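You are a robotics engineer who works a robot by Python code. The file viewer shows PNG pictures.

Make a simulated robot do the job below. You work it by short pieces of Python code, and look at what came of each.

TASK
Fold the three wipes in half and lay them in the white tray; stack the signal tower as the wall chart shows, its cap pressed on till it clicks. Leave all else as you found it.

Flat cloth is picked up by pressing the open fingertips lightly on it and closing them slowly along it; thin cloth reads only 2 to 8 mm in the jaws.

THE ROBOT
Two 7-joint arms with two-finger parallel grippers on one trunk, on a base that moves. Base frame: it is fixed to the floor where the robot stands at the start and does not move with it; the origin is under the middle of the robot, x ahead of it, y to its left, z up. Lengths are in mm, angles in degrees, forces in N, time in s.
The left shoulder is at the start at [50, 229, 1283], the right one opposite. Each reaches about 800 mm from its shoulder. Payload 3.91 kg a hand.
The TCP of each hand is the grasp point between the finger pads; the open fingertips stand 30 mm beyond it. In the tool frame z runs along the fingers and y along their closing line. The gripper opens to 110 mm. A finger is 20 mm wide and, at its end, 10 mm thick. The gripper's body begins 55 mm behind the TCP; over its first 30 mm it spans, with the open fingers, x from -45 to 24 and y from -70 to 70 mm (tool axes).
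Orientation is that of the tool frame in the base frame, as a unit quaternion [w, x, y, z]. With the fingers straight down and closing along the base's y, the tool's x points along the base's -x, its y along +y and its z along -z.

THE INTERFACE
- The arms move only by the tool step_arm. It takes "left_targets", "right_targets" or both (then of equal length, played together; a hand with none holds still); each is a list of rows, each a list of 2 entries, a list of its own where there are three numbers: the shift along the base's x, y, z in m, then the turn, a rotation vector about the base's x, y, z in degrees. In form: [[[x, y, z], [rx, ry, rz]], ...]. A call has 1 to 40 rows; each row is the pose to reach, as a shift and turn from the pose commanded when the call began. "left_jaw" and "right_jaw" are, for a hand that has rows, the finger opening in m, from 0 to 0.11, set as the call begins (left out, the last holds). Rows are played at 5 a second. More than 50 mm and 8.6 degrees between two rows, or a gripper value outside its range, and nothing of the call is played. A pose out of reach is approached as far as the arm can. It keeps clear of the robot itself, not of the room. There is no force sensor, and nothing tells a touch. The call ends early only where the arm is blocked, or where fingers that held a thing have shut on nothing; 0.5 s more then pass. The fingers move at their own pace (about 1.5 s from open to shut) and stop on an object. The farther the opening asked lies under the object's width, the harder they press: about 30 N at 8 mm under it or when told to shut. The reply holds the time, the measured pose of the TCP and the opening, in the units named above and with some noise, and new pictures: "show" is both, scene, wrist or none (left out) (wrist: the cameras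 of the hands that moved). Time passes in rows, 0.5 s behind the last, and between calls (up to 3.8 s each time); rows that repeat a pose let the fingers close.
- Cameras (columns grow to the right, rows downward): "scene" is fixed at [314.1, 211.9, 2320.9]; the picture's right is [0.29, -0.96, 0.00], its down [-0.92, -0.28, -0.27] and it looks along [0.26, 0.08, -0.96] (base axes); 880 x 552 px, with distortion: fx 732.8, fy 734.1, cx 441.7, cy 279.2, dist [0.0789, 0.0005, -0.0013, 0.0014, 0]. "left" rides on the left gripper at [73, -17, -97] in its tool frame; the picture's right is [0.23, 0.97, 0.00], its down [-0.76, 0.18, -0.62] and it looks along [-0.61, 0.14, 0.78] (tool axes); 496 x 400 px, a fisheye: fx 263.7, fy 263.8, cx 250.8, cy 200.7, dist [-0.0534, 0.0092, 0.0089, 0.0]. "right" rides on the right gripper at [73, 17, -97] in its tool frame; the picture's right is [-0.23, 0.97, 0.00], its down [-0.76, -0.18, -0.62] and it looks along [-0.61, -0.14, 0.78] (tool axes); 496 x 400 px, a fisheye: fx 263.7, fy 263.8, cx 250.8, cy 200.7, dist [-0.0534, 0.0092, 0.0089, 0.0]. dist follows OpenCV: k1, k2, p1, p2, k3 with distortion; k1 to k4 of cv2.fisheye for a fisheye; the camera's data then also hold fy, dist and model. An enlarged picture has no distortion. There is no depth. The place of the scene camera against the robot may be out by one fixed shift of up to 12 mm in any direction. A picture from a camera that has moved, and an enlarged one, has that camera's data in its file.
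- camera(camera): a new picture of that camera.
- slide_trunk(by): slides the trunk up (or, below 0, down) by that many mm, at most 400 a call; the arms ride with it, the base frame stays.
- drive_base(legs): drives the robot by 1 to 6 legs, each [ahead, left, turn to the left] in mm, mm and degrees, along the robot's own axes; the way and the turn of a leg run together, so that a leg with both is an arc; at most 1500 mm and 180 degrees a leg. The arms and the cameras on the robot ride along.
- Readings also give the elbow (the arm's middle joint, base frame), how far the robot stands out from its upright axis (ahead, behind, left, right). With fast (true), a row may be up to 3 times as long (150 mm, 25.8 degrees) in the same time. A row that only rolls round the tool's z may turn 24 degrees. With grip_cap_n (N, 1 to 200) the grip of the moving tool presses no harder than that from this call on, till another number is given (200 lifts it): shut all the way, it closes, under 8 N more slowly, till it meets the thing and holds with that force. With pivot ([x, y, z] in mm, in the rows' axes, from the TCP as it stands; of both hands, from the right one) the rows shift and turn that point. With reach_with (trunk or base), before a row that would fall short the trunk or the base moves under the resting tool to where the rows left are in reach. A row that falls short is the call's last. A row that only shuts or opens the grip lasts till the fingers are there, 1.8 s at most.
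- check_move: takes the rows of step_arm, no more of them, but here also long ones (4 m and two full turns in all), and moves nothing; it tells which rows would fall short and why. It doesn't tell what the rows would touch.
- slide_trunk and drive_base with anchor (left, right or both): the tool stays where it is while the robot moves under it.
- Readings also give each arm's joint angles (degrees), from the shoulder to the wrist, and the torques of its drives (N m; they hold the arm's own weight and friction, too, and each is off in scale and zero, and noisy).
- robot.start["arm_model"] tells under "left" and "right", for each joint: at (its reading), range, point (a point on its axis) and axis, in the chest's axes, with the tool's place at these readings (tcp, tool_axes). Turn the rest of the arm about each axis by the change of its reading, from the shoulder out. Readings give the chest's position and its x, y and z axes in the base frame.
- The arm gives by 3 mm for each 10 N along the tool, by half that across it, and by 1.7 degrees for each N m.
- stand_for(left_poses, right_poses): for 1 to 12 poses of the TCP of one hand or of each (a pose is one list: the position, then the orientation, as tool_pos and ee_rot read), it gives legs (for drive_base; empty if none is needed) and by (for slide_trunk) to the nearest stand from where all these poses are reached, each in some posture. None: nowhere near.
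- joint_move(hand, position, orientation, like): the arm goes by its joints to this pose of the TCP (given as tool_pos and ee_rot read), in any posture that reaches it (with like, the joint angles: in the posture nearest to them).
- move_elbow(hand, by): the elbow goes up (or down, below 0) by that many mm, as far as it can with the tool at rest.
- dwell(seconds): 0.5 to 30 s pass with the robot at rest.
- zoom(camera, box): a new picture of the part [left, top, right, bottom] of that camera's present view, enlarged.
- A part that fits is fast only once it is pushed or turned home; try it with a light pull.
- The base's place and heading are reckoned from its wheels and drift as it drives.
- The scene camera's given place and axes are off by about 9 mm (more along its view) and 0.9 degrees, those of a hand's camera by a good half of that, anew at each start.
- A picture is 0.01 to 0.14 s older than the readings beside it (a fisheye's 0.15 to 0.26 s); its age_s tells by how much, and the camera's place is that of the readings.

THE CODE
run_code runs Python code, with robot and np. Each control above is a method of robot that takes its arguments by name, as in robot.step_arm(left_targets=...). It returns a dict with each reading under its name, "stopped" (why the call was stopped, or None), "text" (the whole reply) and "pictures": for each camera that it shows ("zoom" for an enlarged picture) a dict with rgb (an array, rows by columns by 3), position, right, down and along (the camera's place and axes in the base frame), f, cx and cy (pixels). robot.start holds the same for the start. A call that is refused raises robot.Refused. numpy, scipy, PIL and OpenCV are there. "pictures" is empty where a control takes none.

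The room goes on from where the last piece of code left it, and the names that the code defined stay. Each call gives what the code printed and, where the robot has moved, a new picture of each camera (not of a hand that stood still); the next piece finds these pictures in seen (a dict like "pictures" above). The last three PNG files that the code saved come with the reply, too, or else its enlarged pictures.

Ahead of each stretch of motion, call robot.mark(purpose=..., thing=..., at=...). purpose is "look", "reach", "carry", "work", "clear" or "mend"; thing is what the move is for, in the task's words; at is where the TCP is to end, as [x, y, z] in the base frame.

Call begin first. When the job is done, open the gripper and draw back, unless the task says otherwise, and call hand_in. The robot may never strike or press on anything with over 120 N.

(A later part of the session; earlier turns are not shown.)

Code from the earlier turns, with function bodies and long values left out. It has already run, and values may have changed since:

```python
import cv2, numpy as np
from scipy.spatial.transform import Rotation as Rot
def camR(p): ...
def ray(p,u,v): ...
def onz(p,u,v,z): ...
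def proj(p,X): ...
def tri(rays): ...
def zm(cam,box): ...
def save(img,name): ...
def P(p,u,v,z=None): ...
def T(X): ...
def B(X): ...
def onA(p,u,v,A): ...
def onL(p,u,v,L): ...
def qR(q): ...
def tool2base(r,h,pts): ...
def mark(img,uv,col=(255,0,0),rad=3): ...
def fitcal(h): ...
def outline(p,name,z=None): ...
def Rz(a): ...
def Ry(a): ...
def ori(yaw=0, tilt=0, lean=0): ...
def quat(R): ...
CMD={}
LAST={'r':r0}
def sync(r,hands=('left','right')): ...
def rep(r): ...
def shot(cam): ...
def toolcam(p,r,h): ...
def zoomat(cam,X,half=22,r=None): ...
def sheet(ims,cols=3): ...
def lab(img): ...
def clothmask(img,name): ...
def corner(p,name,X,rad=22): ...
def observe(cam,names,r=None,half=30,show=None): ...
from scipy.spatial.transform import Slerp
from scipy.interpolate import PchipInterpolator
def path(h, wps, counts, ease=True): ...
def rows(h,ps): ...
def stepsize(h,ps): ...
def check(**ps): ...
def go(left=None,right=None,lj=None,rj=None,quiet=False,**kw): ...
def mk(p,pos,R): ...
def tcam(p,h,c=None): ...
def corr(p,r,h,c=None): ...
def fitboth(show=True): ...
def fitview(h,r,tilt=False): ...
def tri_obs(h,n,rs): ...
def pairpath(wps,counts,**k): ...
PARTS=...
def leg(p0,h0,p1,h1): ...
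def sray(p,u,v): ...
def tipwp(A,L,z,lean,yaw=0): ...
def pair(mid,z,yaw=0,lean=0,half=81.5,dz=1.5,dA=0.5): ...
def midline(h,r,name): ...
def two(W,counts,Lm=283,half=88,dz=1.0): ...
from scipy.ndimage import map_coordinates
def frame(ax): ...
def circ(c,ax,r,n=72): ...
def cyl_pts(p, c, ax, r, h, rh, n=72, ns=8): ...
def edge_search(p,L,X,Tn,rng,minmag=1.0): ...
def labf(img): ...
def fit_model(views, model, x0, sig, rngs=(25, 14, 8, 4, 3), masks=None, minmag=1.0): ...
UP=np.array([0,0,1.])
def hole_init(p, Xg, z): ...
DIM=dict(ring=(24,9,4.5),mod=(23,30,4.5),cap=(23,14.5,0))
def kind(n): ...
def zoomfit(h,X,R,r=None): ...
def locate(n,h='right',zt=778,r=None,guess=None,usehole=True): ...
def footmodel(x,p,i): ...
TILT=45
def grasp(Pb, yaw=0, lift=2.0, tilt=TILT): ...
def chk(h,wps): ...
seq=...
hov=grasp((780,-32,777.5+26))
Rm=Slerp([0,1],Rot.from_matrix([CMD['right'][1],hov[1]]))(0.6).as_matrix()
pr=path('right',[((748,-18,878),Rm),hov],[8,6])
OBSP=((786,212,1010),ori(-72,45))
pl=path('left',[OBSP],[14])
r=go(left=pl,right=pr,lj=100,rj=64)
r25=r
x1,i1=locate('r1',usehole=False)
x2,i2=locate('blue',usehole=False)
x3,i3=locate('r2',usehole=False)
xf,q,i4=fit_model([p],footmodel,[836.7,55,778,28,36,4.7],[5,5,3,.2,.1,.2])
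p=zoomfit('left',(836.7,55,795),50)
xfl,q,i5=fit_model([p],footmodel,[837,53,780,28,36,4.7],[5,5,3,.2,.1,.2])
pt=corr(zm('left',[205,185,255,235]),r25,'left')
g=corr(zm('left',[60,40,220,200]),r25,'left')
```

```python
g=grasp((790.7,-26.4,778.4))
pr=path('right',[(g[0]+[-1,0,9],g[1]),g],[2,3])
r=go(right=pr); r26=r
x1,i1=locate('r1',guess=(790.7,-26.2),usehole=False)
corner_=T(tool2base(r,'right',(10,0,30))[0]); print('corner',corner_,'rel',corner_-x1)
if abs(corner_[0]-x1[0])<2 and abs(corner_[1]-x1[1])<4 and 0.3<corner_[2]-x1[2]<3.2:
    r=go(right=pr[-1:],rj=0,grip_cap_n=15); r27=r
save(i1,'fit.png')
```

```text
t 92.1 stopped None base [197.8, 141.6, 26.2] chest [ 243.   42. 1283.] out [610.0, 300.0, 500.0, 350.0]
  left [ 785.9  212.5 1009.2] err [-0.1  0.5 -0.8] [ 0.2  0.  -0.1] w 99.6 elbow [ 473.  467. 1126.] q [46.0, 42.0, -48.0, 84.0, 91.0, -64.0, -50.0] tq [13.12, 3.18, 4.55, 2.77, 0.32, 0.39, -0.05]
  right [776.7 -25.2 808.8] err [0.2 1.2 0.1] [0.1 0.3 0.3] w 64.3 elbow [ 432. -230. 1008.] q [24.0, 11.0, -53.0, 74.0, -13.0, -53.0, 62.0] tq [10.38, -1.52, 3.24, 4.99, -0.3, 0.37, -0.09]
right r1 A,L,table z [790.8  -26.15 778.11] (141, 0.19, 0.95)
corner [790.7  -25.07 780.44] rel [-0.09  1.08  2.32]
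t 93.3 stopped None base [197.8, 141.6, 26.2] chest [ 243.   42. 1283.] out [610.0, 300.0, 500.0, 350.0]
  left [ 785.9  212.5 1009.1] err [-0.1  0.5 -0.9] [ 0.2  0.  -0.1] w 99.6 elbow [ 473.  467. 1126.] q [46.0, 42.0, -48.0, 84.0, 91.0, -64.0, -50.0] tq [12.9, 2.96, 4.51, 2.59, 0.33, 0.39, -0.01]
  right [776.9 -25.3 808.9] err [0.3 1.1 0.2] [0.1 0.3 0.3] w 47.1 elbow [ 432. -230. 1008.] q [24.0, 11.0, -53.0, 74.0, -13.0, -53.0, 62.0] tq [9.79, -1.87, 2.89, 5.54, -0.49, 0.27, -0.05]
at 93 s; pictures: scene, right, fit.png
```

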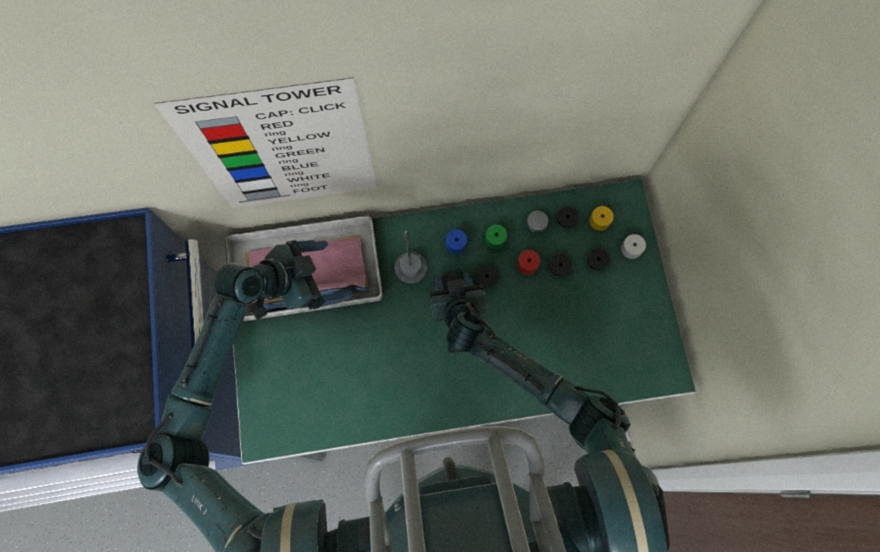

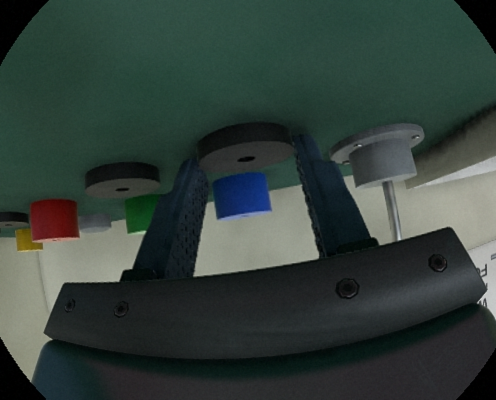

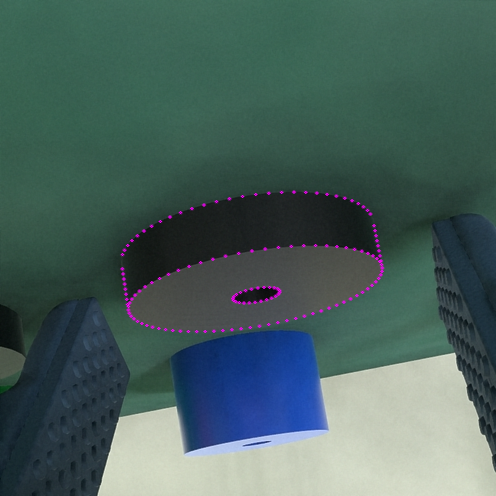

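```python
def ray_line(p,u,v,xy):
    o,d=ray(p,u,v);o=T(o);d=T(d); t=((np.array(xy)-o[:2])@d[:2])/(d[:2]@d[:2]); return o+t*d
tipL=ray_line(pt,220,306,xfl[:2]); sh=ray_line(pt,225,275,xfl[:2]); print(tipL,sh,'height',tipL[2]-xfl[2])
def post_pts(p,tip,ax,r=4.0,rt=2.0,hc=5.5,ln=60):
    # tip: centre of the post's end (base frame)
    ax=ax/np.linalg.norm(ax); o=np.array(p['position'],float); d=o-tip; d-=ax*(d@ax); D=np.linalg.norm(d); d/=D; s=np.cross(ax,d)
    X=[];Tn=[];K=[]
    for sg in(-1,1):
        n=(r/D)*d+sg*np.sqrt(1-(r/D)**2)*s
        for t in np.linspace(hc+2,ln,24): X.append(tip-t*ax+r*n);Tn.append(ax);K.append(5)
        a=tip+rt*n;b=tip-hc*ax+r*n
        for t in np.linspace(.2,.8,4): X.append(a+t*(b-a));Tn.append((b-a)/np.linalg.norm(b-a));K.append(6)
    sg=-1 if (o-tip)@ax>0 else 1
    for a in np.radians([-35,-12,12,35]): X.append(tip+rt*(sg*np.cos(a)*d+np.sin(a)*s));Tn.append(np.cos(a)*s-sg*np.sin(a)*d);K.append(7)
    return np.array(X),np.array(Tn),np.ones(len(X),bool),np.array(K)
dL=T(ray(pt,220,306)[1])[:2];dL/=np.linalg.norm(dL);nL=np.array([-dL[1],dL[0]])
x,q,im=fit_model([pt],lambda x,p,i:post_pts(p,B([*(tipL[:2]+x[0]*nL),x[1]]),B([*(x[5]*nL),1]),x[2],x[3],x[4],45),[0,tipL[2],4,2,5.5,0],[3,3,1,1,2,.02],rngs=(8,5,3,3)); print(x,q)
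POST_R,POST_RT,POST_HC=x[2:5]; POSTH=x[1]-xfl[2]; print(POSTH)
save(im[0],'fit.png')
ZT=778.4+POSTH
robot.mark(purpose='carry',thing='ring',at=B(grasp((837,60,778.4+28))[0]).round().tolist())
pr=path('right',[grasp((791,-26,812)),grasp((806,-18,930)),grasp((826,5,ZT+8)),grasp((837,60,ZT+12))],[3,4,4,5])
check(right=pr)
r=go(right=pr); r28=r
```

```text
[ 837.8    50.68 1010.2 ] [ 837.7    50.65 1005.29] height 233.4994915287897
[  -0.18 1010.17    3.93    2.      4.42   -0.01] (60, 0.09, 1.0)
233.47314950083955
{'right': (np.float64(34.4), np.float64(0.0))}
every row is in reach
t 97.0 stopped None base [197.8, 141.6, 26.2] chest [ 243.   42. 1284.] out [610.0, 300.0, 500.0, 300.0]
  left [ 785.9  212.6 1009.3] err [-0.1  0.6 -0.7] [ 0.2  0.  -0.1] w 99.6 elbow [ 473.  467. 1127.] q [46.0, 42.0, -48.0, 84.0, 91.0, -64.0, -50.0] tq [12.86, 2.59, 4.52, 2.33, 0.37, 0.4, -0.08]
  right [ 822.4   61.  1054.3] err [-0.4  1.   0.1] [-0.1  0.2  0.1] w 47.1 elbow [ 527. -167. 1079.] q [46.0, -0.0, -50.0, 86.0, 0.0, -87.0, 50.0] tq [12.04, -2.98, 3.99, 4.95, -0.39, 0.58, -0.11]
at 97 s; pictures: scene, right, fit.png
```

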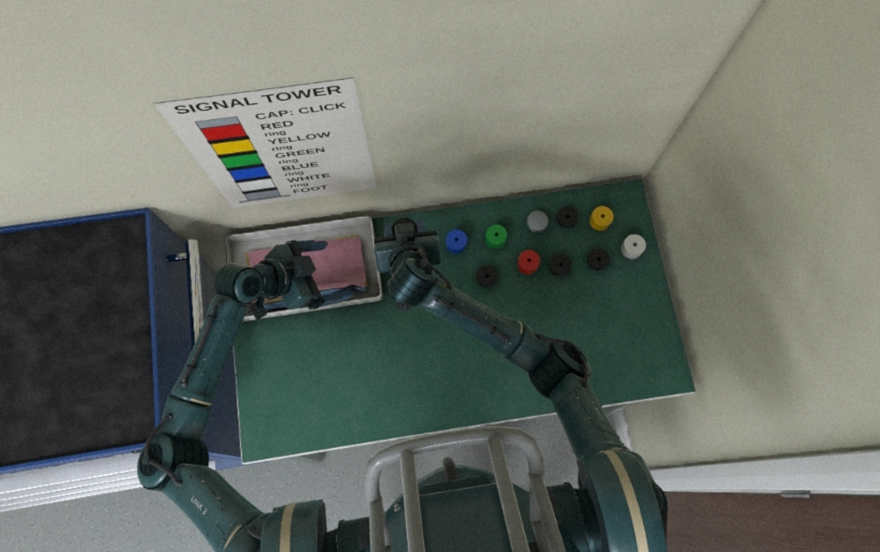

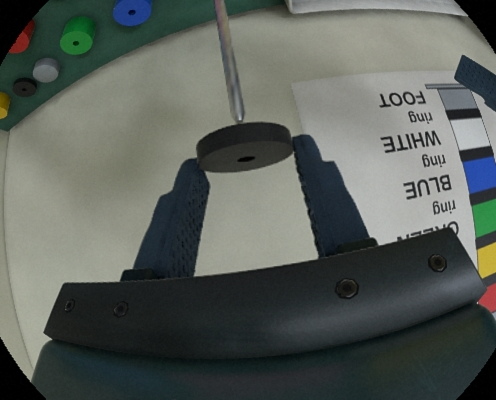

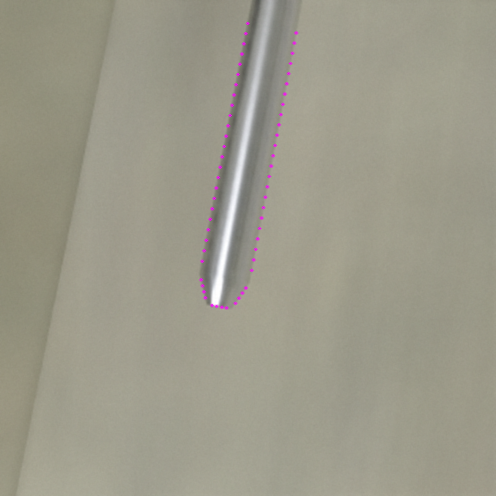

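```python
POST_R=3.95
def partmodel(k):
    R,hh,rh=DIM[k]
    def m(x,p,i):
        ax=B([np.tan(np.radians(x[3])),np.tan(np.radians(x[4])),1]); ax/=np.linalg.norm(ax)
        return cyl_pts(p,B(x[:3])+hh*ax,ax,R,hh,rh)
    return m
def seg_box(o,X,lo,hi):
    d=X-o; d=np.where(abs(d)<1e-9,1e-9,d); t1=(lo-o)/d;t2=(hi-o)/d
    a=np.minimum(t1,t2).max(1); b=np.maximum(t1,t2).min(1); return (a<b)&(a<1)&(b>0)
def fingermask(r,shift=(0,0,0)):
    Rt=qR(r['right_ee_rot']); P0=np.array(r['right_tool_pos'])+B(shift); w=r['right_gripper_width']/2
    def m(x,p,i,X,K):
        o=(np.array(p['position'])-P0)@Rt; Y=(X-P0)@Rt
        return ~(seg_box(o,Y,np.array([-12,w-0.6,-60]),np.array([12,w+13,32]))|seg_box(o,Y,np.array([-12,-w-13,-60]),np.array([12,-w+0.6,32])))
    return m
LOFF=np.array([1.5,-10,-2.])   # where the left camera sees what the right arm tells
def align(k,r=None,lift=2.2,verbose=True):
    global LOFF
    r=LAST['r'] if r is None else r; R,hh,rh=DIM[k]
    g=T(tool2base(r,'right',(10,0,30))[0])-[0,0,lift]
    out={};ims=[]
    for h in('right','left'):
        gg=g+(LOFF if h=='left' else 0)
        p=zoomfit(h,gg+[0,0,hh/2-12],44,r)
        x,q,im=fit_model([p],partmodel(k),[*gg,0,0],[4,4,4,3,3],rngs=(25,14,8,4,3,3),masks=fingermask(r,LOFF if h=='left' else (0,0,0)))
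        d=x[:2]-T(p['position'])[:2]; d/=np.linalg.norm(d); n=np.array([-d[1],d[0]])
        if h=='left':
            t0=ray_line(p,*proj(p,B(tipL))[0],x[:2]); e0=(t0[:2]-x[:2])@n; z0=t0[2]
        else: e0=(np.array(POSTXY)-x[:2])@n; z0=ZT
        pm=lambda y,p,i:post_pts(p,B([*(x[:2]+y[0]*n),y[1]]),B([*(y[2]*n),1]),y[3],2.0,4.5,40)
        mk_=(lambda y,p,i,X,K:K==5) if h=='right' else None
        y,q2,im2=fit_model([dict(p,rgb=p['rgb'])],pm,[e0,z0,0,POST_R],[4,3,.02,.3],rngs=(14,8,4,3),masks=mk_)
        out[h]=(x,y,n,d); ims.append(np.maximum(im[0],im2[0])[::-1,::-1])
        if verbose: print(h,'part',x,q,'post side,z,lean,r',y,q2)
    N=np.array([out[h][2] for h in out]); e=np.array([out[h][1][0] for h in out]); dl=np.linalg.solve(N,e)
    gap=out['left'][0][2]-out['left'][1][1]
    inh=out['right'][0][:3]-T(tool2base(r,'right',(10,0,30))[0])
    print('post minus part',dl,'gap',round(gap,1),'in hand',inh,'tilt R',out['right'][0][3:],'L',out['left'][0][3:],'post in right frame',out['right'][0][:2]+dl,(out['right'][0][2]-gap).round(1))
    save(np.hstack(ims),'align.png'); return dl,gap,out
POSTXY=(837,61)
dl,gap,o=align('ring')
```

```text
right part [ 835.98   61.07 1024.16   -0.11    0.  ] (119, 0.09, 0.98) post side,z,lean,r [  -0.34 1011.87    0.      3.56] (48, 0.16, 0.94)
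left part [ 835.54   51.04 1024.36   -0.31   -0.23] (103, 0.06, 0.99) post side,z,lean,r [   0.94 1011.26   -0.01    2.85] (59, 0.18, 0.95)
post minus part [ 1.19 -0.51] gap 13.1 in hand [-0.53  0.09 -1.82] tilt R [-0.11  0.  ] L [-0.31 -0.23] post in right frame [837.18  60.57] 1011.1
at 97 s; pictures: align.png
```

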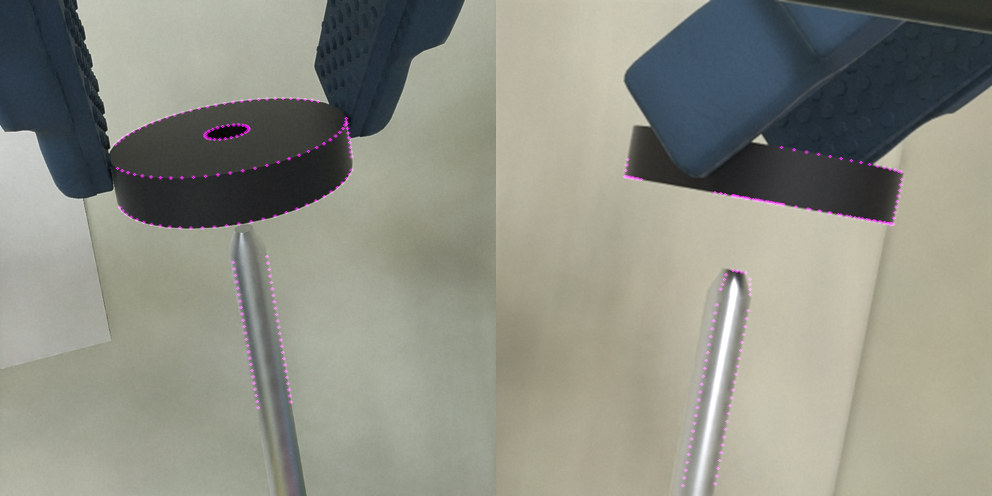

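```python
def post_side(p,xy,n,z0,z1,e0,lean=0.0,plot=False):
    L=cv2.cvtColor(p['rgb'].astype(np.float32)/255,cv2.COLOR_RGB2LAB)
    s=np.arange(-9,9.001,0.05); zs=np.linspace(z0,z1,80); best=None
    for ln in np.arange(-0.03,0.0301,0.0025):
        X=np.array([[*(xy+(e0+si+ln*(z-z1))*n),z] for z in zs[[0,-1]] for si in s]).reshape(2,-1,3)
        X=X[0][None]+np.linspace(0,1,80)[:,None,None]*(X[1]-X[0])[None]
        uv=proj(p,B(X.reshape(-1,3)))
        pr_=np.stack([map_coordinates(L[...,c],[uv[:,1],uv[:,0]],order=1,mode='nearest').reshape(80,-1).mean(0) for c in range(3)],-1)
        g=np.linalg.norm(pr_[6:]-pr_[:-6],axis=1)
        if best is None or (g**2).sum()>best[0]: best=((g**2).sum(),ln,g,pr_)
    _,ln,g,pr_=best; sm=s[3:-3]
    # pair of edges one post's width apart, with calm background outside
    sc=[]
    for c in np.arange(-4,4.001,0.05):
        for rr in np.arange(3.8,4.11,0.05):
            a,b=np.interp([c-rr,c+rr],sm,g); out=g[((sm<c-rr-0.45)&(sm>c-rr-2))|((sm>c+rr+0.45)&(sm<c+rr+2))].max()
            sc.append((np.sqrt(a*b)/(out+0.4),c,rr))
    q,c,rr=max(sc)
    return e0+c,rr,ln,q,(sm,g)
def align(k,r=None,lift=2.0,verbose=True):
    r=LAST['r'] if r is None else r; R,hh,rh=DIM[k]
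    g=T(tool2base(r,'right',(10,0,30))[0])-[0,0,lift]
    out={};ims=[]
    for h in('right','left'):
        gg=g+(LOFF if h=='left' else 0)
        p=zoomfit(h,gg+[0,0,hh/2-14],48,r)
        x,q,im=fit_model([p],partmodel(k),[*gg,0,0],[4,4,4,3,3],rngs=(25,14,8,4,3,3),masks=fingermask(r,LOFF if h=='left' else (0,0,0)))
        d=x[:2]-T(p['position'])[:2]; d/=np.linalg.norm(d); n=np.array([-d[1],d[0]])
        if h=='left':
            t0=ray_line(p,*proj(p,B(tipL))[0],x[:2]); e0=(t0[:2]-x[:2])@n; z0=t0[2]
        else: e0=(np.array(POSTXY)-x[:2])@n; z0=ZT
        zu=min(z0-7,x[2]-9)
        e,rr,ln,qq,_=post_side(p,x[:2],n,zu-18,zu,e0)
        if h=='left' and x[2]>z0+3:
            L=labf(p['rgb']); X=B(np.array([[*(x[:2]+(e+a)*n),z0] for a in(-1,-.5,0,.5,1)])); uv,_,ok=edge_search(p,L,X,np.tile(B([*n,0]),(5,1)),14)
            z0=np.median([ray_line(p,*w,x[:2])[2] for w in uv])
        im=mark(im[0],proj(p,B(np.array([[*(x[:2]+(e+sg*rr+ln*(z-zu))*n),z] for sg in(-1,1) for z in np.linspace(zu-18,zu,5)]+[[*(x[:2]+e*n),z0]]))),(255,0,0),1)
        out[h]=(x,(e,z0),n,d); ims.append(im[::-1,::-1])
        if verbose: print(h,'part',x,q,'post side %.2f r %.2f lean %.4f q %.1f'%(e,rr,ln,qq))
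    N=np.array([out[h][2] for h in out]); e=np.array([out[h][1][0] for h in out]); dl=np.linalg.solve(N,e)
    gap=out['left'][0][2]-out['left'][1][1]
    inh=out['right'][0][:3]-T(tool2base(r,'right',(10,0,30))[0])
    print('post minus part',dl,'gap',round(gap,1),'in hand',inh,'tilt R',out['right'][0][3:],'L',out['left'][0][3:],'post in right frame',out['right'][0][:2]+dl,(out['right'][0][2]-gap).round(1))
    save(np.hstack(ims),'align.png'); return dl,gap,out
LOFF=np.array([-0.4,-10,0.2])
dl,gap,o=align('ring')
```

```text
right part [ 836.03   61.06 1024.13   -0.12    0.  ] (119, 0.08, 1.0) post side -0.03 r 4.00 lean -0.0025 q 4.4
left part [ 835.56   51.21 1024.43   -0.31   -0.21] (116, 0.05, 0.99) post side 2.05 r 3.95 lean -0.0025 q 6.5
post minus part [ 2.33 -0.34] gap 13.0 in hand [-0.49  0.07 -1.85] tilt R [-0.12  0.  ] L [-0.31 -0.21] post in right frame [838.35  60.72] 1011.1
at 97 s; pictures: align.png
```

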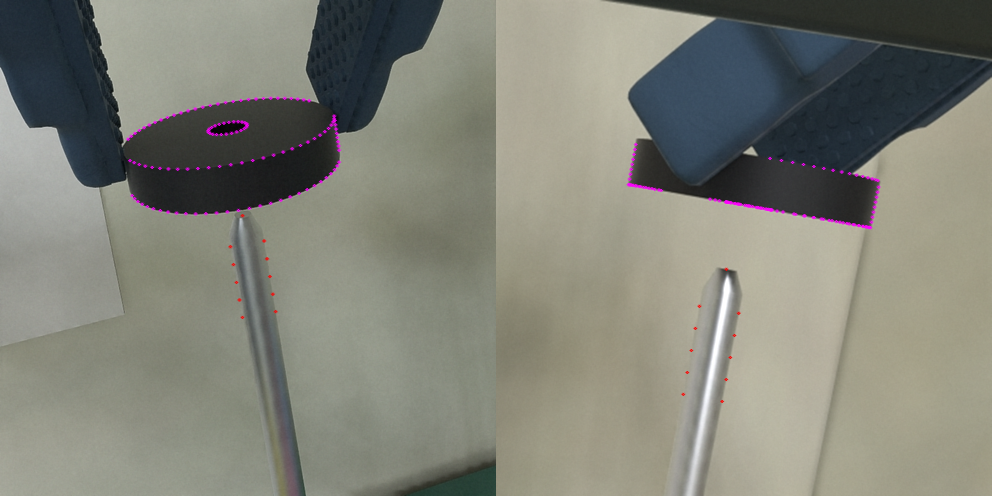

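```python
def cur(h='right'): return T(CMD[h][0])
c=cur(); Rg=CMD['right'][1]
pr=path('right',[(c+[*dl,-(gap-4)],Rg),(c+[*dl,-(gap+6)],Rg),(c+[*dl,-(gap+35)],Rg)],[2,3,3])
r=go(right=pr); r29=r
ZT=1011.1; POSTXY=(838.3,60.7); ZTIP_CMD=(c-[0,0,gap])[2]
dl2,gap2,o=align('ring')
```

```text
t 99.0 stopped None base [197.8, 141.6, 26.2] chest [ 243.   42. 1284.] out [610.0, 300.0, 500.0, 300.0]
  left [ 786.   212.6 1009.2] err [-0.   0.6 -0.8] [ 0.2  0.  -0.1] w 99.6 elbow [ 473.  467. 1126.] q [46.0, 42.0, -48.0, 84.0, 91.0, -64.0, -50.0] tq [13.33, 2.93, 4.54, 2.7, 0.34, 0.36, -0.04]
  right [ 825.    60.1 1006. ] err [-0.2  0.5 -0.2] [-0.1  0.2  0.1] w 47.1 elbow [ 513. -169. 1064.] q [42.0, 0.0, -51.0, 82.0, -2.0, -80.0, 52.0] tq [12.26, -3.88, 3.28, 5.16, -0.41, 0.56, 0.0]
right part [838.6   60.16 975.83  -0.1   -0.01] (114, 0.1, 0.92) post side -0.71 r 3.90 lean -0.0025 q 4.3
left part [837.39  50.05 975.67  -3.16   4.64] (37, 0.44, 0.81) post side 1.16 r 4.00 lean -0.0075 q 6.5
post minus part [ 1.59 -0.93] gap -34.5 in hand [-0.47  0.07 -1.84] tilt R [-0.1  -0.01] L [-3.16  4.64] post in right frame [840.2   59.23] 1010.3
at 99 s; pictures: scene, right, align.png
```

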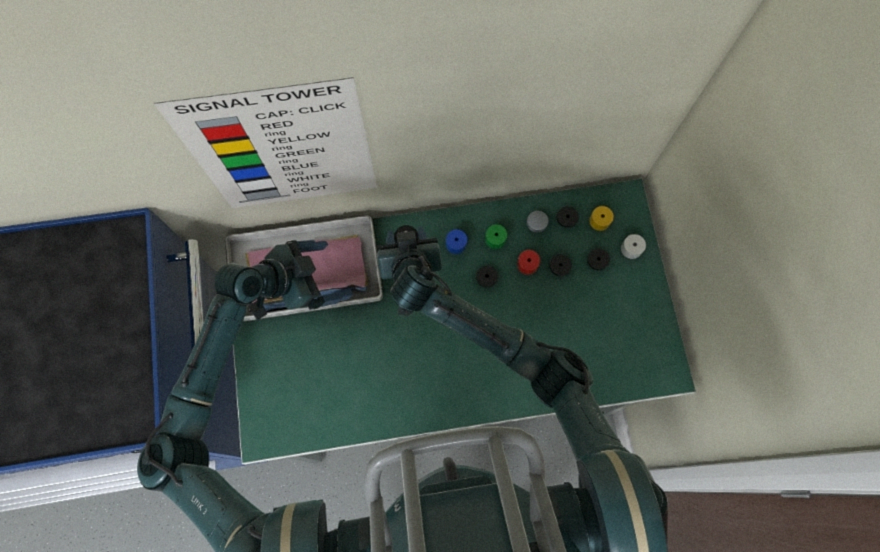

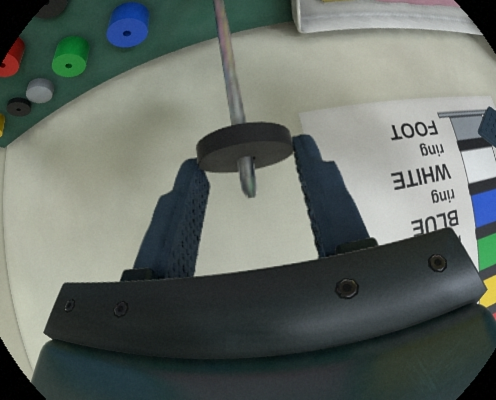

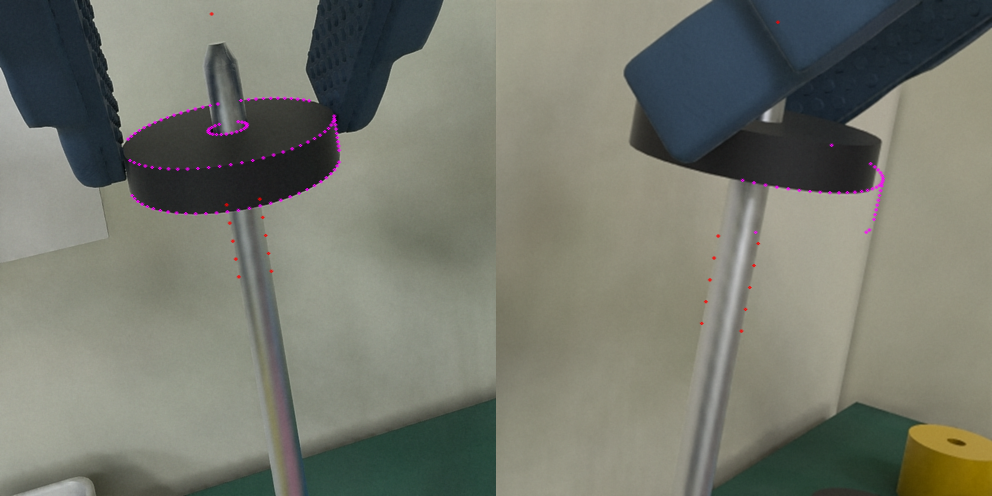

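```python
rr=robot.camera(camera='left'); print(rr['text'], rr['taken'], rr['pictures']['left']['age_s'])
dl2,gap2,o=align('ring')
rr=robot.camera(camera='left'); print(rr['text'], rr['taken'])
save(cv2.resize(zm('left',[130,90,290,250])['rgb'],None,fx=1.6,fy=1.6,interpolation=cv2.INTER_CUBIC)[::-1,::-1],'g.png')
```

```text
taken  0.212
right part [838.6   60.16 975.83  -0.1   -0.  ] (115, 0.11, 0.92) post side -0.76 r 3.85 lean -0.0000 q 4.2
left part [837.22  50.64 975.69  -3.06   4.51] (38, 0.39, 0.79) post side 1.11 r 4.00 lean -0.0075 q 6.1
post minus part [ 1.56 -0.98] gap -34.5 in hand [-0.48  0.08 -1.84] tilt R [-0.1 -0. ] L [-3.06  4.51] post in right frame [840.16  59.19] 1010.4
taken
at 99 s; pictures: align.png, g.png
```

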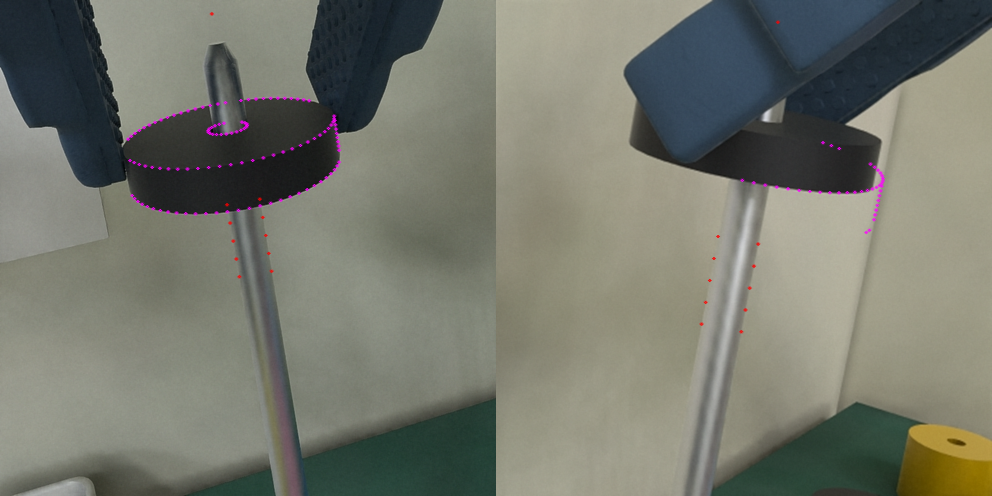

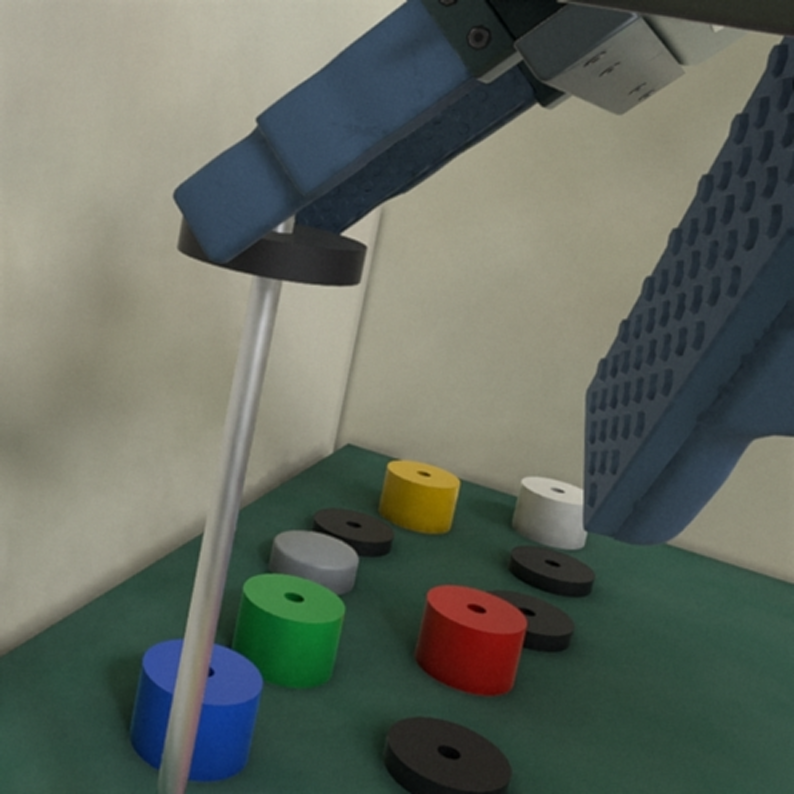

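```python
def path(h,wps,counts,ease=True):
    # smooth through the waypoints, starting and ending slowly
    from scipy.interpolate import CubicHermiteSpline
    Ps=[CMD[h][0]]+[B(w[0]) for w in wps]; Rs=[CMD[h][1]]+[w[1] for w in wps]
    t=np.r_[0,np.cumsum(counts)].astype(float); n=int(t[-1]); ts=np.arange(1,n+1.)
    Pt=np.array([T(p) for p in Ps])
    d=PchipInterpolator(t,Pt).derivative()(t) if len(t)>2 else np.tile((Pt[1]-Pt[0])/n,(2,1))
    if ease: d[0]*=0.3; d[-1]=0
    pos=CubicHermiteSpline(t,Pt,d)(ts)
    rot=Slerp(t,Rot.from_matrix(Rs))(ts).as_matrix()
    return [(B(p),R) for p,R in zip(pos,rot)]
c=cur()
pr=path('right',[(c+[-1.2,0.3,-(975.8-815)],Rg)],[11]); print(stepsize('right',pr))
r=go(right=pr); r30=r
def seat(k,zexp,r=None,topkind=None):
    # the held part and what lies under it, seen by the right camera
    r=LAST['r'] if r is None else r; R,hh,rh=DIM[k]
    g=T(tool2base(r,'right',(10,0,30))[0])-[0,0,2]
    p=zoomfit('right',g+[0,0,hh/2-15],55,r)
    x,q,im=fit_model([p],partmodel(k),[*g,0,0],[4,4,4,3,3],rngs=(14,8,4,3,3),masks=fingermask(r)); print('part',x,q)
    return x,p,im[0]
x,p,im=seat('ring',807)
xf2,q,i4=fit_model([p],footmodel,[837.1,61.2,778.8,28,36,4.7],[3,3,3,.1,.1,.1],rngs=(12,8,4,3)); print('foot',xf2,q)
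g=zm('left',[200,10,320,130])
save(np.hstack([np.maximum(im,i4[0])[::-1,::-1],g['rgb'][::-1,::-1]]),'seat.png')
```

```text
(np.float64(20.8), np.float64(0.0))
t 101.5 stopped None base [197.8, 141.6, 26.2] chest [ 243.   42. 1284.] out [610.0, 300.0, 500.0, 300.0]
  left [ 786.   212.6 1009.3] err [-0.   0.6 -0.7] [ 0.2  0.  -0.1] w 99.6 elbow [ 473.  467. 1126.] q [46.0, 42.0, -48.0, 84.0, 91.0, -64.0, -50.0] tq [13.26, 2.96, 4.61, 2.71, 0.33, 0.39, -0.02]
  right [823.9  61.7 844.9] err [-0.1  1.7 -0.5] [-0.   0.2  0.3] w 47.1 elbow [ 485. -150. 1041.] q [36.0, -4.0, -56.0, 56.0, -12.0, -55.0, 63.0] tq [12.49, -4.72, 2.45, 5.57, -0.39, 0.32, -0.03]
part [837.33  61.85 814.74   0.18  -0.13] (119, 0.11, 0.93)
foot [837.62  61.27 777.07  28.1   36.04   4.53] (200, 0.34, 0.86)
at 102 s; pictures: scene, right, seat.png
```

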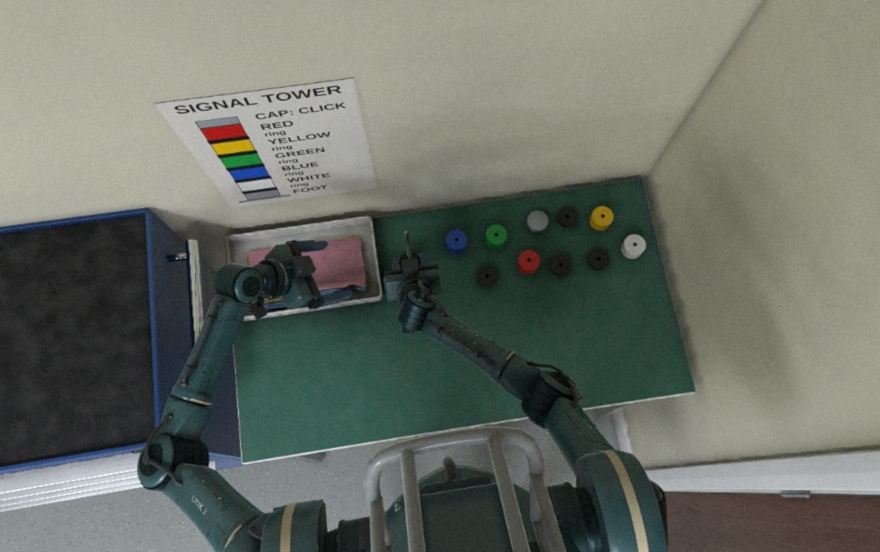

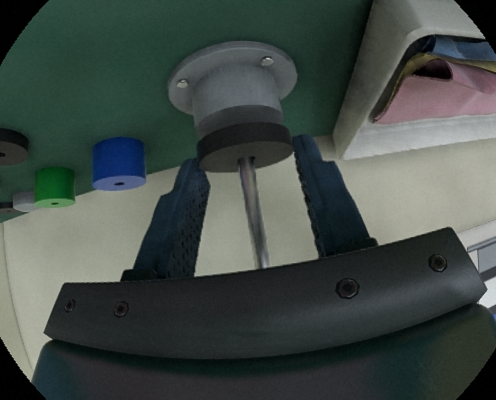

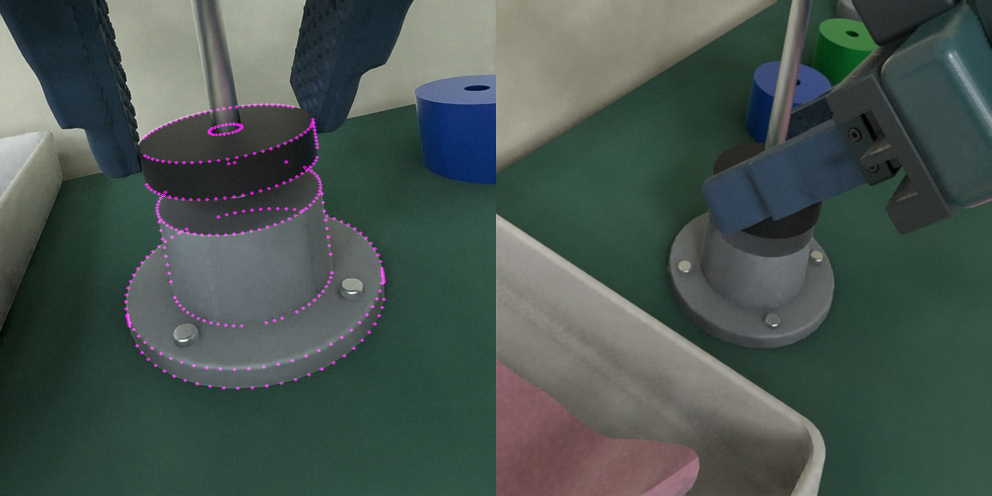

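```python
c=cur()
pr=path('right',[(c+[0.2,-0.6,-8.9],Rg)],[3])
r=go(right=pr,quiet=True); print(T(np.array(r['right_tool_pos'])-CMD['right'][0]))
BOT=cur().copy()
robot.mark(purpose='clear',thing='ring',at=B(BOT+[-45,0,30]).round().tolist())
r=go(right=pr[-1:],rj=66,quiet=True); print(r['right_gripper_width'],r['time_s'])
PARTS.update(white=(809,-422),r4=(794,-347),r3=(793,-263),red=(808,-192),r2=(792.3,-101.7),blue=(877.7,-46.2),green=(875,-135),cap=(900,-230),r5=(901,-299),yellow=(881,-369))
robot.mark(purpose='reach',thing='white module',at=B(grasp((*PARTS['white'],778),-15)[0]).round().tolist())
c=cur()
pr=path('right',[(c+[-42,-1,25],Rg),grasp((772,-40,850),-2),grasp((775,-290,850),-11),grasp((795,-418,778+36),-15)],[3,3,6,6])
check(right=pr)
r=go(right=pr); r31=r
xw,im=locate('white',usehole=False); save(im[::-1,::-1],'fit.png')
```

```text
[0.1  1.32 0.74]
66.1 103.1
{'right': (np.float64(46.1), np.float64(1.5))}
every row is in reach
t 107.1 stopped None base [197.8, 141.6, 26.2] chest [ 243.   42. 1284.] out [610.0, 300.0, 500.0, 540.0]
  left [ 786.   212.6 1009.3] err [-0.   0.6 -0.7] [ 0.2  0.  -0.1] w 99.6 elbow [ 473.  467. 1126.] q [46.0, 42.0, -48.0, 84.0, 91.0, -64.0, -50.0] tq [13.21, 2.98, 4.64, 2.5, 0.35, 0.39, 0.02]
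  right [ 781.5 -412.9  844.6] err [0.2 1.4 0.3] [-0.   0.2 -0.2] w 66.1 elbow [ 379. -421. 1098.] q [20.0, 52.0, -41.0, 76.0, 20.0, -33.0, 53.0] tq [8.46, 9.59, 5.55, 3.25, -0.3, 0.38, 0.0]
right white A,L,table z [ 808.12 -428.35  774.71] (141, 0.25, 0.99)
at 107 s; pictures: scene, right, fit.png
```

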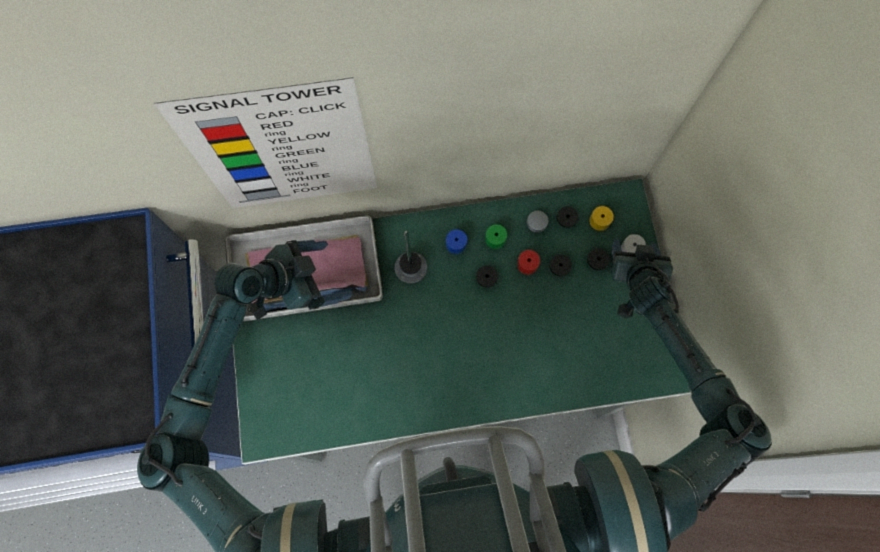

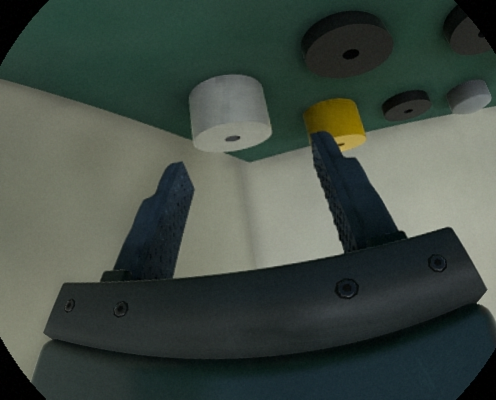

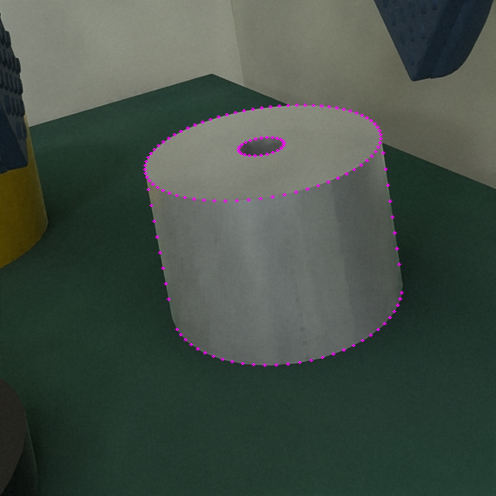

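```python
def elbow_pred(ps,r=None):
    r=LAST['r'] if r is None else r
    S=np.array(r['chest position'])+np.array(r['chest axes']).T@[50,-229,0]
    def geo(p,R):
        W=p-190*R[:,2]; d=np.linalg.norm(W-S); u=(W-S)/d; a=(310**2-300.7**2+d*d)/(2*d); dn=np.array([0,0,-1.]); dn=dn-u*(dn@u); dn/=np.linalg.norm(dn)
        return S+a*u,np.sqrt(max(310**2-a*a,0)),dn,np.cross(u,dn)
    c,rad,dn,sd=geo(np.array(r['right_tool_pos']),qR(r['right_ee_rot'])); e=np.array(r['right_elbow'])-c; sw=np.arctan2(e@sd,e@dn)
    E=[]
    for p,R in ps:
        c,rad,dn,sd=geo(p,R); E.append(T(c+rad*(np.cos(sw)*dn+np.sin(sw)*sd)))
    E=np.array(E); print('swivel',np.degrees(sw).round(),'elbow min L',E[:,1].min().round(),'last',E[-1].round())
ERR=np.array([0,1.3,0.2])
def pick(n,x,yaw=0,lift=2.0,cap=15,counts=(2,4)):
    g=grasp(np.array(x)-ERR,yaw,lift)
    pr=path('right',[(g[0]+[-2,0,16],g[1]),g],list(counts)); elbow_pred(pr)
    r=go(right=pr)
    x1,i1=locate(n,guess=x[:2],zt=x[2],usehole=False); save(i1[::-1,::-1],'fit.png')
    rel=Rz(-yaw)@(T(tool2base(r,'right',(10,0,30))[0])-x1); print('corner against part',rel)
    if abs(rel[0])<2 and abs(rel[1])<3.5 and 0.2<rel[2]<lift+1.6:
        r=go(right=pr[-1:],rj=0,grip_cap_n=cap,quiet=True); print('width',r['right_gripper_width'])
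        return x1
    print('not closed'); return None
xw1=pick('white',xw+[0,0,0.4],-15,3.0)
```

```text
swivel -77.0 elbow min L -415.0 last [ 401. -400. 1085.]
t 108.6 stopped None base [197.8, 141.6, 26.2] chest [ 243.   42. 1284.] out [610.0, 300.0, 500.0, 530.0]
  left [ 786.   212.6 1009.3] err [-0.   0.6 -0.7] [ 0.2  0.  -0.1] w 99.6 elbow [ 473.  467. 1126.] q [46.0, 42.0, -48.0, 84.0, 91.0, -64.0, -50.0] tq [12.97, 3.01, 4.51, 2.36, 0.34, 0.43, -0.04]
  right [ 794.2 -425.4  806.3] err [-0.2  0.6  0.1] [-0.   0.3 -0.1] w 66.1 elbow [ 400. -399. 1083.] q [24.0, 46.0, -43.0, 62.0, 22.0, -25.0, 48.0] tq [9.64, 8.15, 4.6, 2.9, -0.08, 0.54, -0.07]
right white A,L,table z [ 807.96 -428.    773.72] (141, 0.38, 0.99)
corner against part [ 0.1  -1.15  4.23]
width 45.2
at 110 s; pictures: scene, right, fit.png
```

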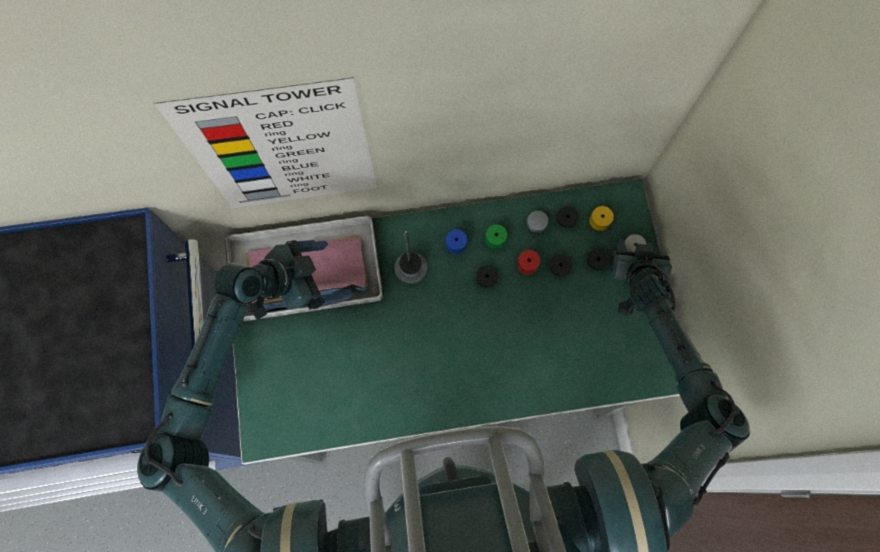

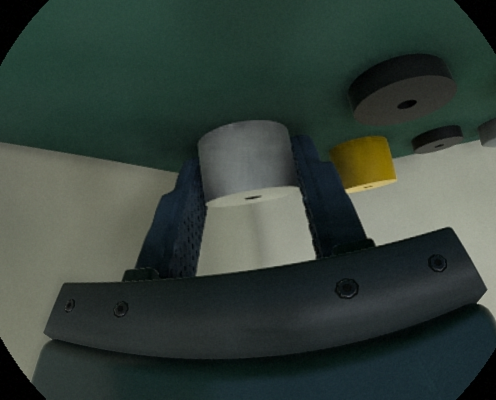

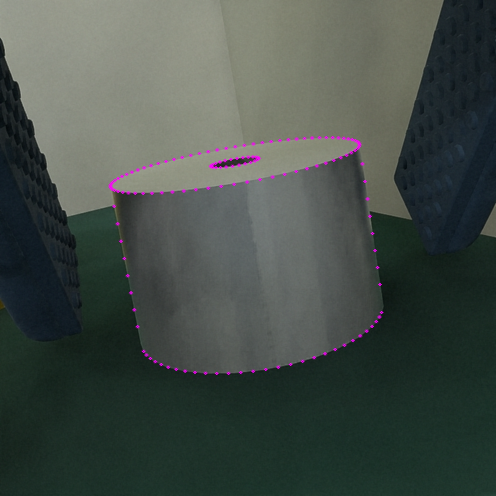

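```python
TOPERR=np.array([-0.4,1.0,0.1]); POSTTOP=np.array([838.35,60.5,1011.1])
def inhand(k,lift):
    r=LAST['r']; R,hh,rh=DIM[k]
    g=T(tool2base(r,'right',(10,0,30))[0]); p=zoomfit('right',g+[0,0,hh/2-lift],42,r)
    x,q,im=fit_model([p],partmodel(k),[*(g-[0,0,lift]),0,0],[4,4,4,3,3],rngs=(14,8,4,3,3),masks=fingermask(r))
    Rt=qR(r['right_ee_rot']); loc=Rt.T@(B(x[:3])-r['right_tool_pos']); print('in hand',x[:3]-g,'tilt',x[3:],q); return loc
def hold(Pb,loc,yaw=0):
    R=ori(yaw,TILT); return T(B(Pb)-R@loc),R
def carry(name,k,loc,via,counts,gap=10,seatz=None):
    top=POSTTOP-TOPERR+[0,0,gap]
    robot.mark(purpose='carry',thing=name,at=B(hold((837.4,60,seatz),loc)[0]).round().tolist())
    wps=[hold(v[:3],loc,v[3] if len(v)>3 else 0) for v in via]+[hold(top,loc)]
    pr=path('right',wps,counts); print(stepsize('right',pr)); elbow_pred(pr)
    # the part and the fingers must be above the tip before they come near the post
    bad=[T(p+R@loc) for p,R in pr if np.linalg.norm(T(p+R@loc)[:2]-POSTTOP[:2])<52 and T(p+R@loc)[2]<POSTTOP[2]+6]
    assert not bad,bad
    return go(right=pr)
loc=inhand('mod',4)
r=carry('white module','mod',loc,[(809,-424,797,-15),(809,-335,858,-12),(815,-150,975,-5),(830,-15,1024,-1)],[2,3,5,4,5],seatz=815)
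dl,gap,o=align('mod',lift=4)
```

```text
in hand [-0.49  0.27 -3.29] tilt [0.28 0.03] (120, 0.07, 1.0)
(np.float64(45.9), np.float64(1.4))
swivel -76.0 elbow min L -422.0 last [ 588. -223. 1189.]
t 114.3 stopped None base [197.8, 141.6, 26.2] chest [ 243.   42. 1284.] out [610.0, 300.0, 500.0, 300.0]
  left [ 786.   212.6 1009.2] err [-0.   0.6 -0.8] [ 0.2  0.  -0.1] w 99.6 elbow [ 473.  467. 1126.] q [46.0, 42.0, -48.0, 84.0, 91.0, -64.0, -50.0] tq [13.22, 3.03, 4.62, 2.88, 0.35, 0.38, -0.04]
  right [ 825.3   60.5 1052.9] err [0.2 1.2 0.3] [0.  0.1 0.1] w 45.2 elbow [ 543. -185. 1098.] q [51.0, 3.0, -56.0, 85.0, 7.0, -86.0, 56.0] tq [13.26, -2.29, 4.56, 4.71, -0.48, 0.34, -0.1]
right part [ 838.89   60.68 1021.22    0.21   -0.05] (120, 0.08, 0.98) post side -1.06 r 4.10 lean -0.0025 q 5.0
left part [ 838.73   52.52 1020.84    0.1    -0.37] (49, 0.07, 1.0) post side -1.49 r 3.95 lean -0.0025 q 6.2
post minus part [-1.24 -0.9 ] gap 9.5 in hand [-0.51  0.13 -3.36] tilt R [ 0.21 -0.05] L [ 0.1  -0.37] post in right frame [837.64  59.78] 1011.7
at 114 s; pictures: scene, right, align.png
```

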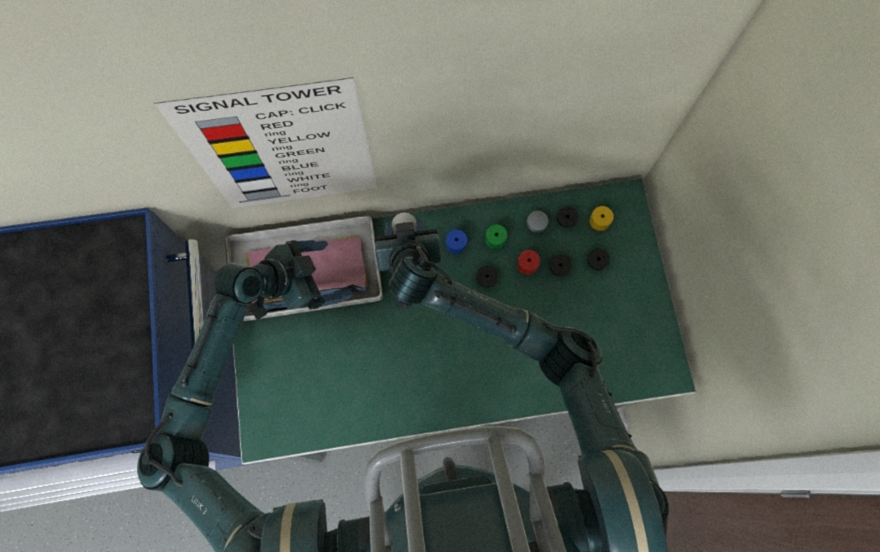

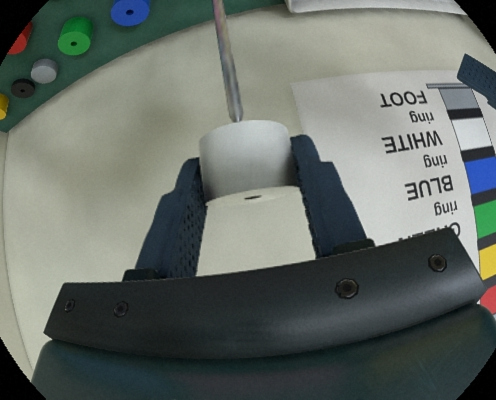

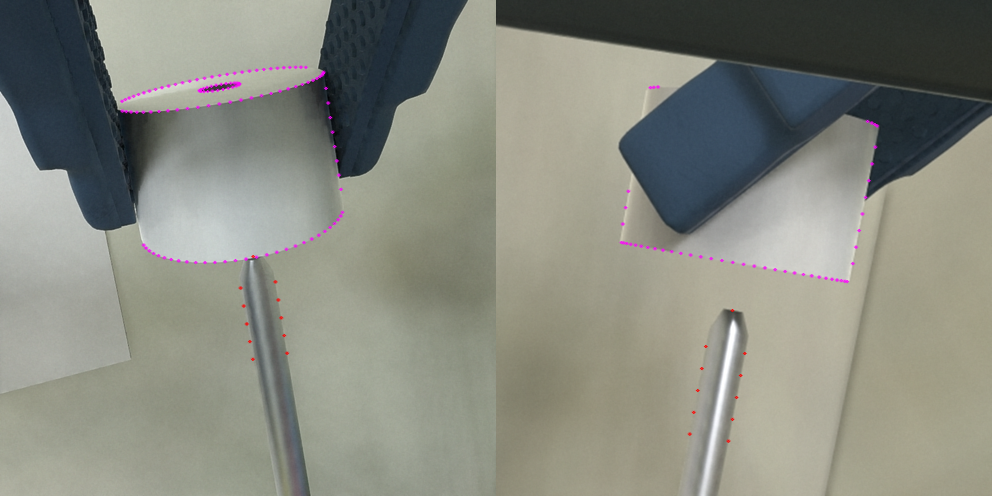

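```python
def thread(dl,gap,loc,seatz,depth=22):
    c=cur(); Rg=CMD['right'][1]
    pr=path('right',[(c+[*dl,-(gap-3)],Rg),(c+[*dl,-(gap+6)],Rg),(c+[*dl,-(gap+depth)],Rg)],[2,3,3])
    r=go(right=pr,quiet=True); e=T(np.array(r['right_tool_pos'])-CMD['right'][0]); print('threaded: err',e,'w',r['right_gripper_width'],r['right_joint torques'])
    if r['stopped'] or e[2]>1.3: return False
    f=(1011-seatz)/(1011-807)
    xy=(1-f)*(c[:2]+dl)+f*hold((837.5,59.7,0),loc)[0][:2]
    z=hold((0,0,seatz+0.3),loc)[0][2]; n=int(np.clip((cur()[2]-z)/17+2,3,12))
    pr=path('right',[(np.r_[xy,z+4],Rg),(np.r_[xy,z],Rg)],[n,2]) if cur()[2]-z>12 else path('right',[(np.r_[xy,z],Rg)],[3])
    r=go(right=pr,quiet=True); e=T(np.array(r['right_tool_pos'])-CMD['right'][0]); print('seated: err',e,'w',r['right_gripper_width'],r['right_joint torques'],'bottom at',T(tool2base(r,'right',loc)[0]))
    return not r['stopped']
def seatlook(k,lift):
    r=LAST['r']; R,hh,rh=DIM[k]
    g=T(tool2base(r,'right',(10,0,30))[0])-[0,0,lift]
    p=zoomfit('right',g+[0,0,hh/2-12],50,r)
    x,q,im=fit_model([p],partmodel(k),[*g,0,0],[4,4,4,3,3],rngs=(10,6,4,3),masks=fingermask(r)); print('part',x,q,'in hand',x[:3]-g-[0,0,lift])
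    pl_=zoomfit('left',g+LOFF+[0,0,hh/2-12],60,r)
    save(np.hstack([p['rgb'][::-1,::-1],pl_['rgb'][::-1,::-1]]),'seat.png'); return x
ok=thread(dl,gap,loc,816.0)
x=seatlook('mod',3.3)
```

```text
threaded: err [ 0.1   0.7  -0.03] w 45.2 [13.16, -3.52, 4.42, 4.14, -0.56, 0.51, -0.06]
seated: err [0.22 1.03 0.33] w 45.2 [12.12, -3.97, 3.26, 4.85, -0.53, 0.32, -0.08] bottom at [837.66  60.79 816.6 ]
part [837.51  60.89 816.57   0.21  -0.1 ] (115, 0.1, 0.95) in hand [-0.69  0.25 -3.32]
at 119 s; pictures: scene, right, seat.png
```

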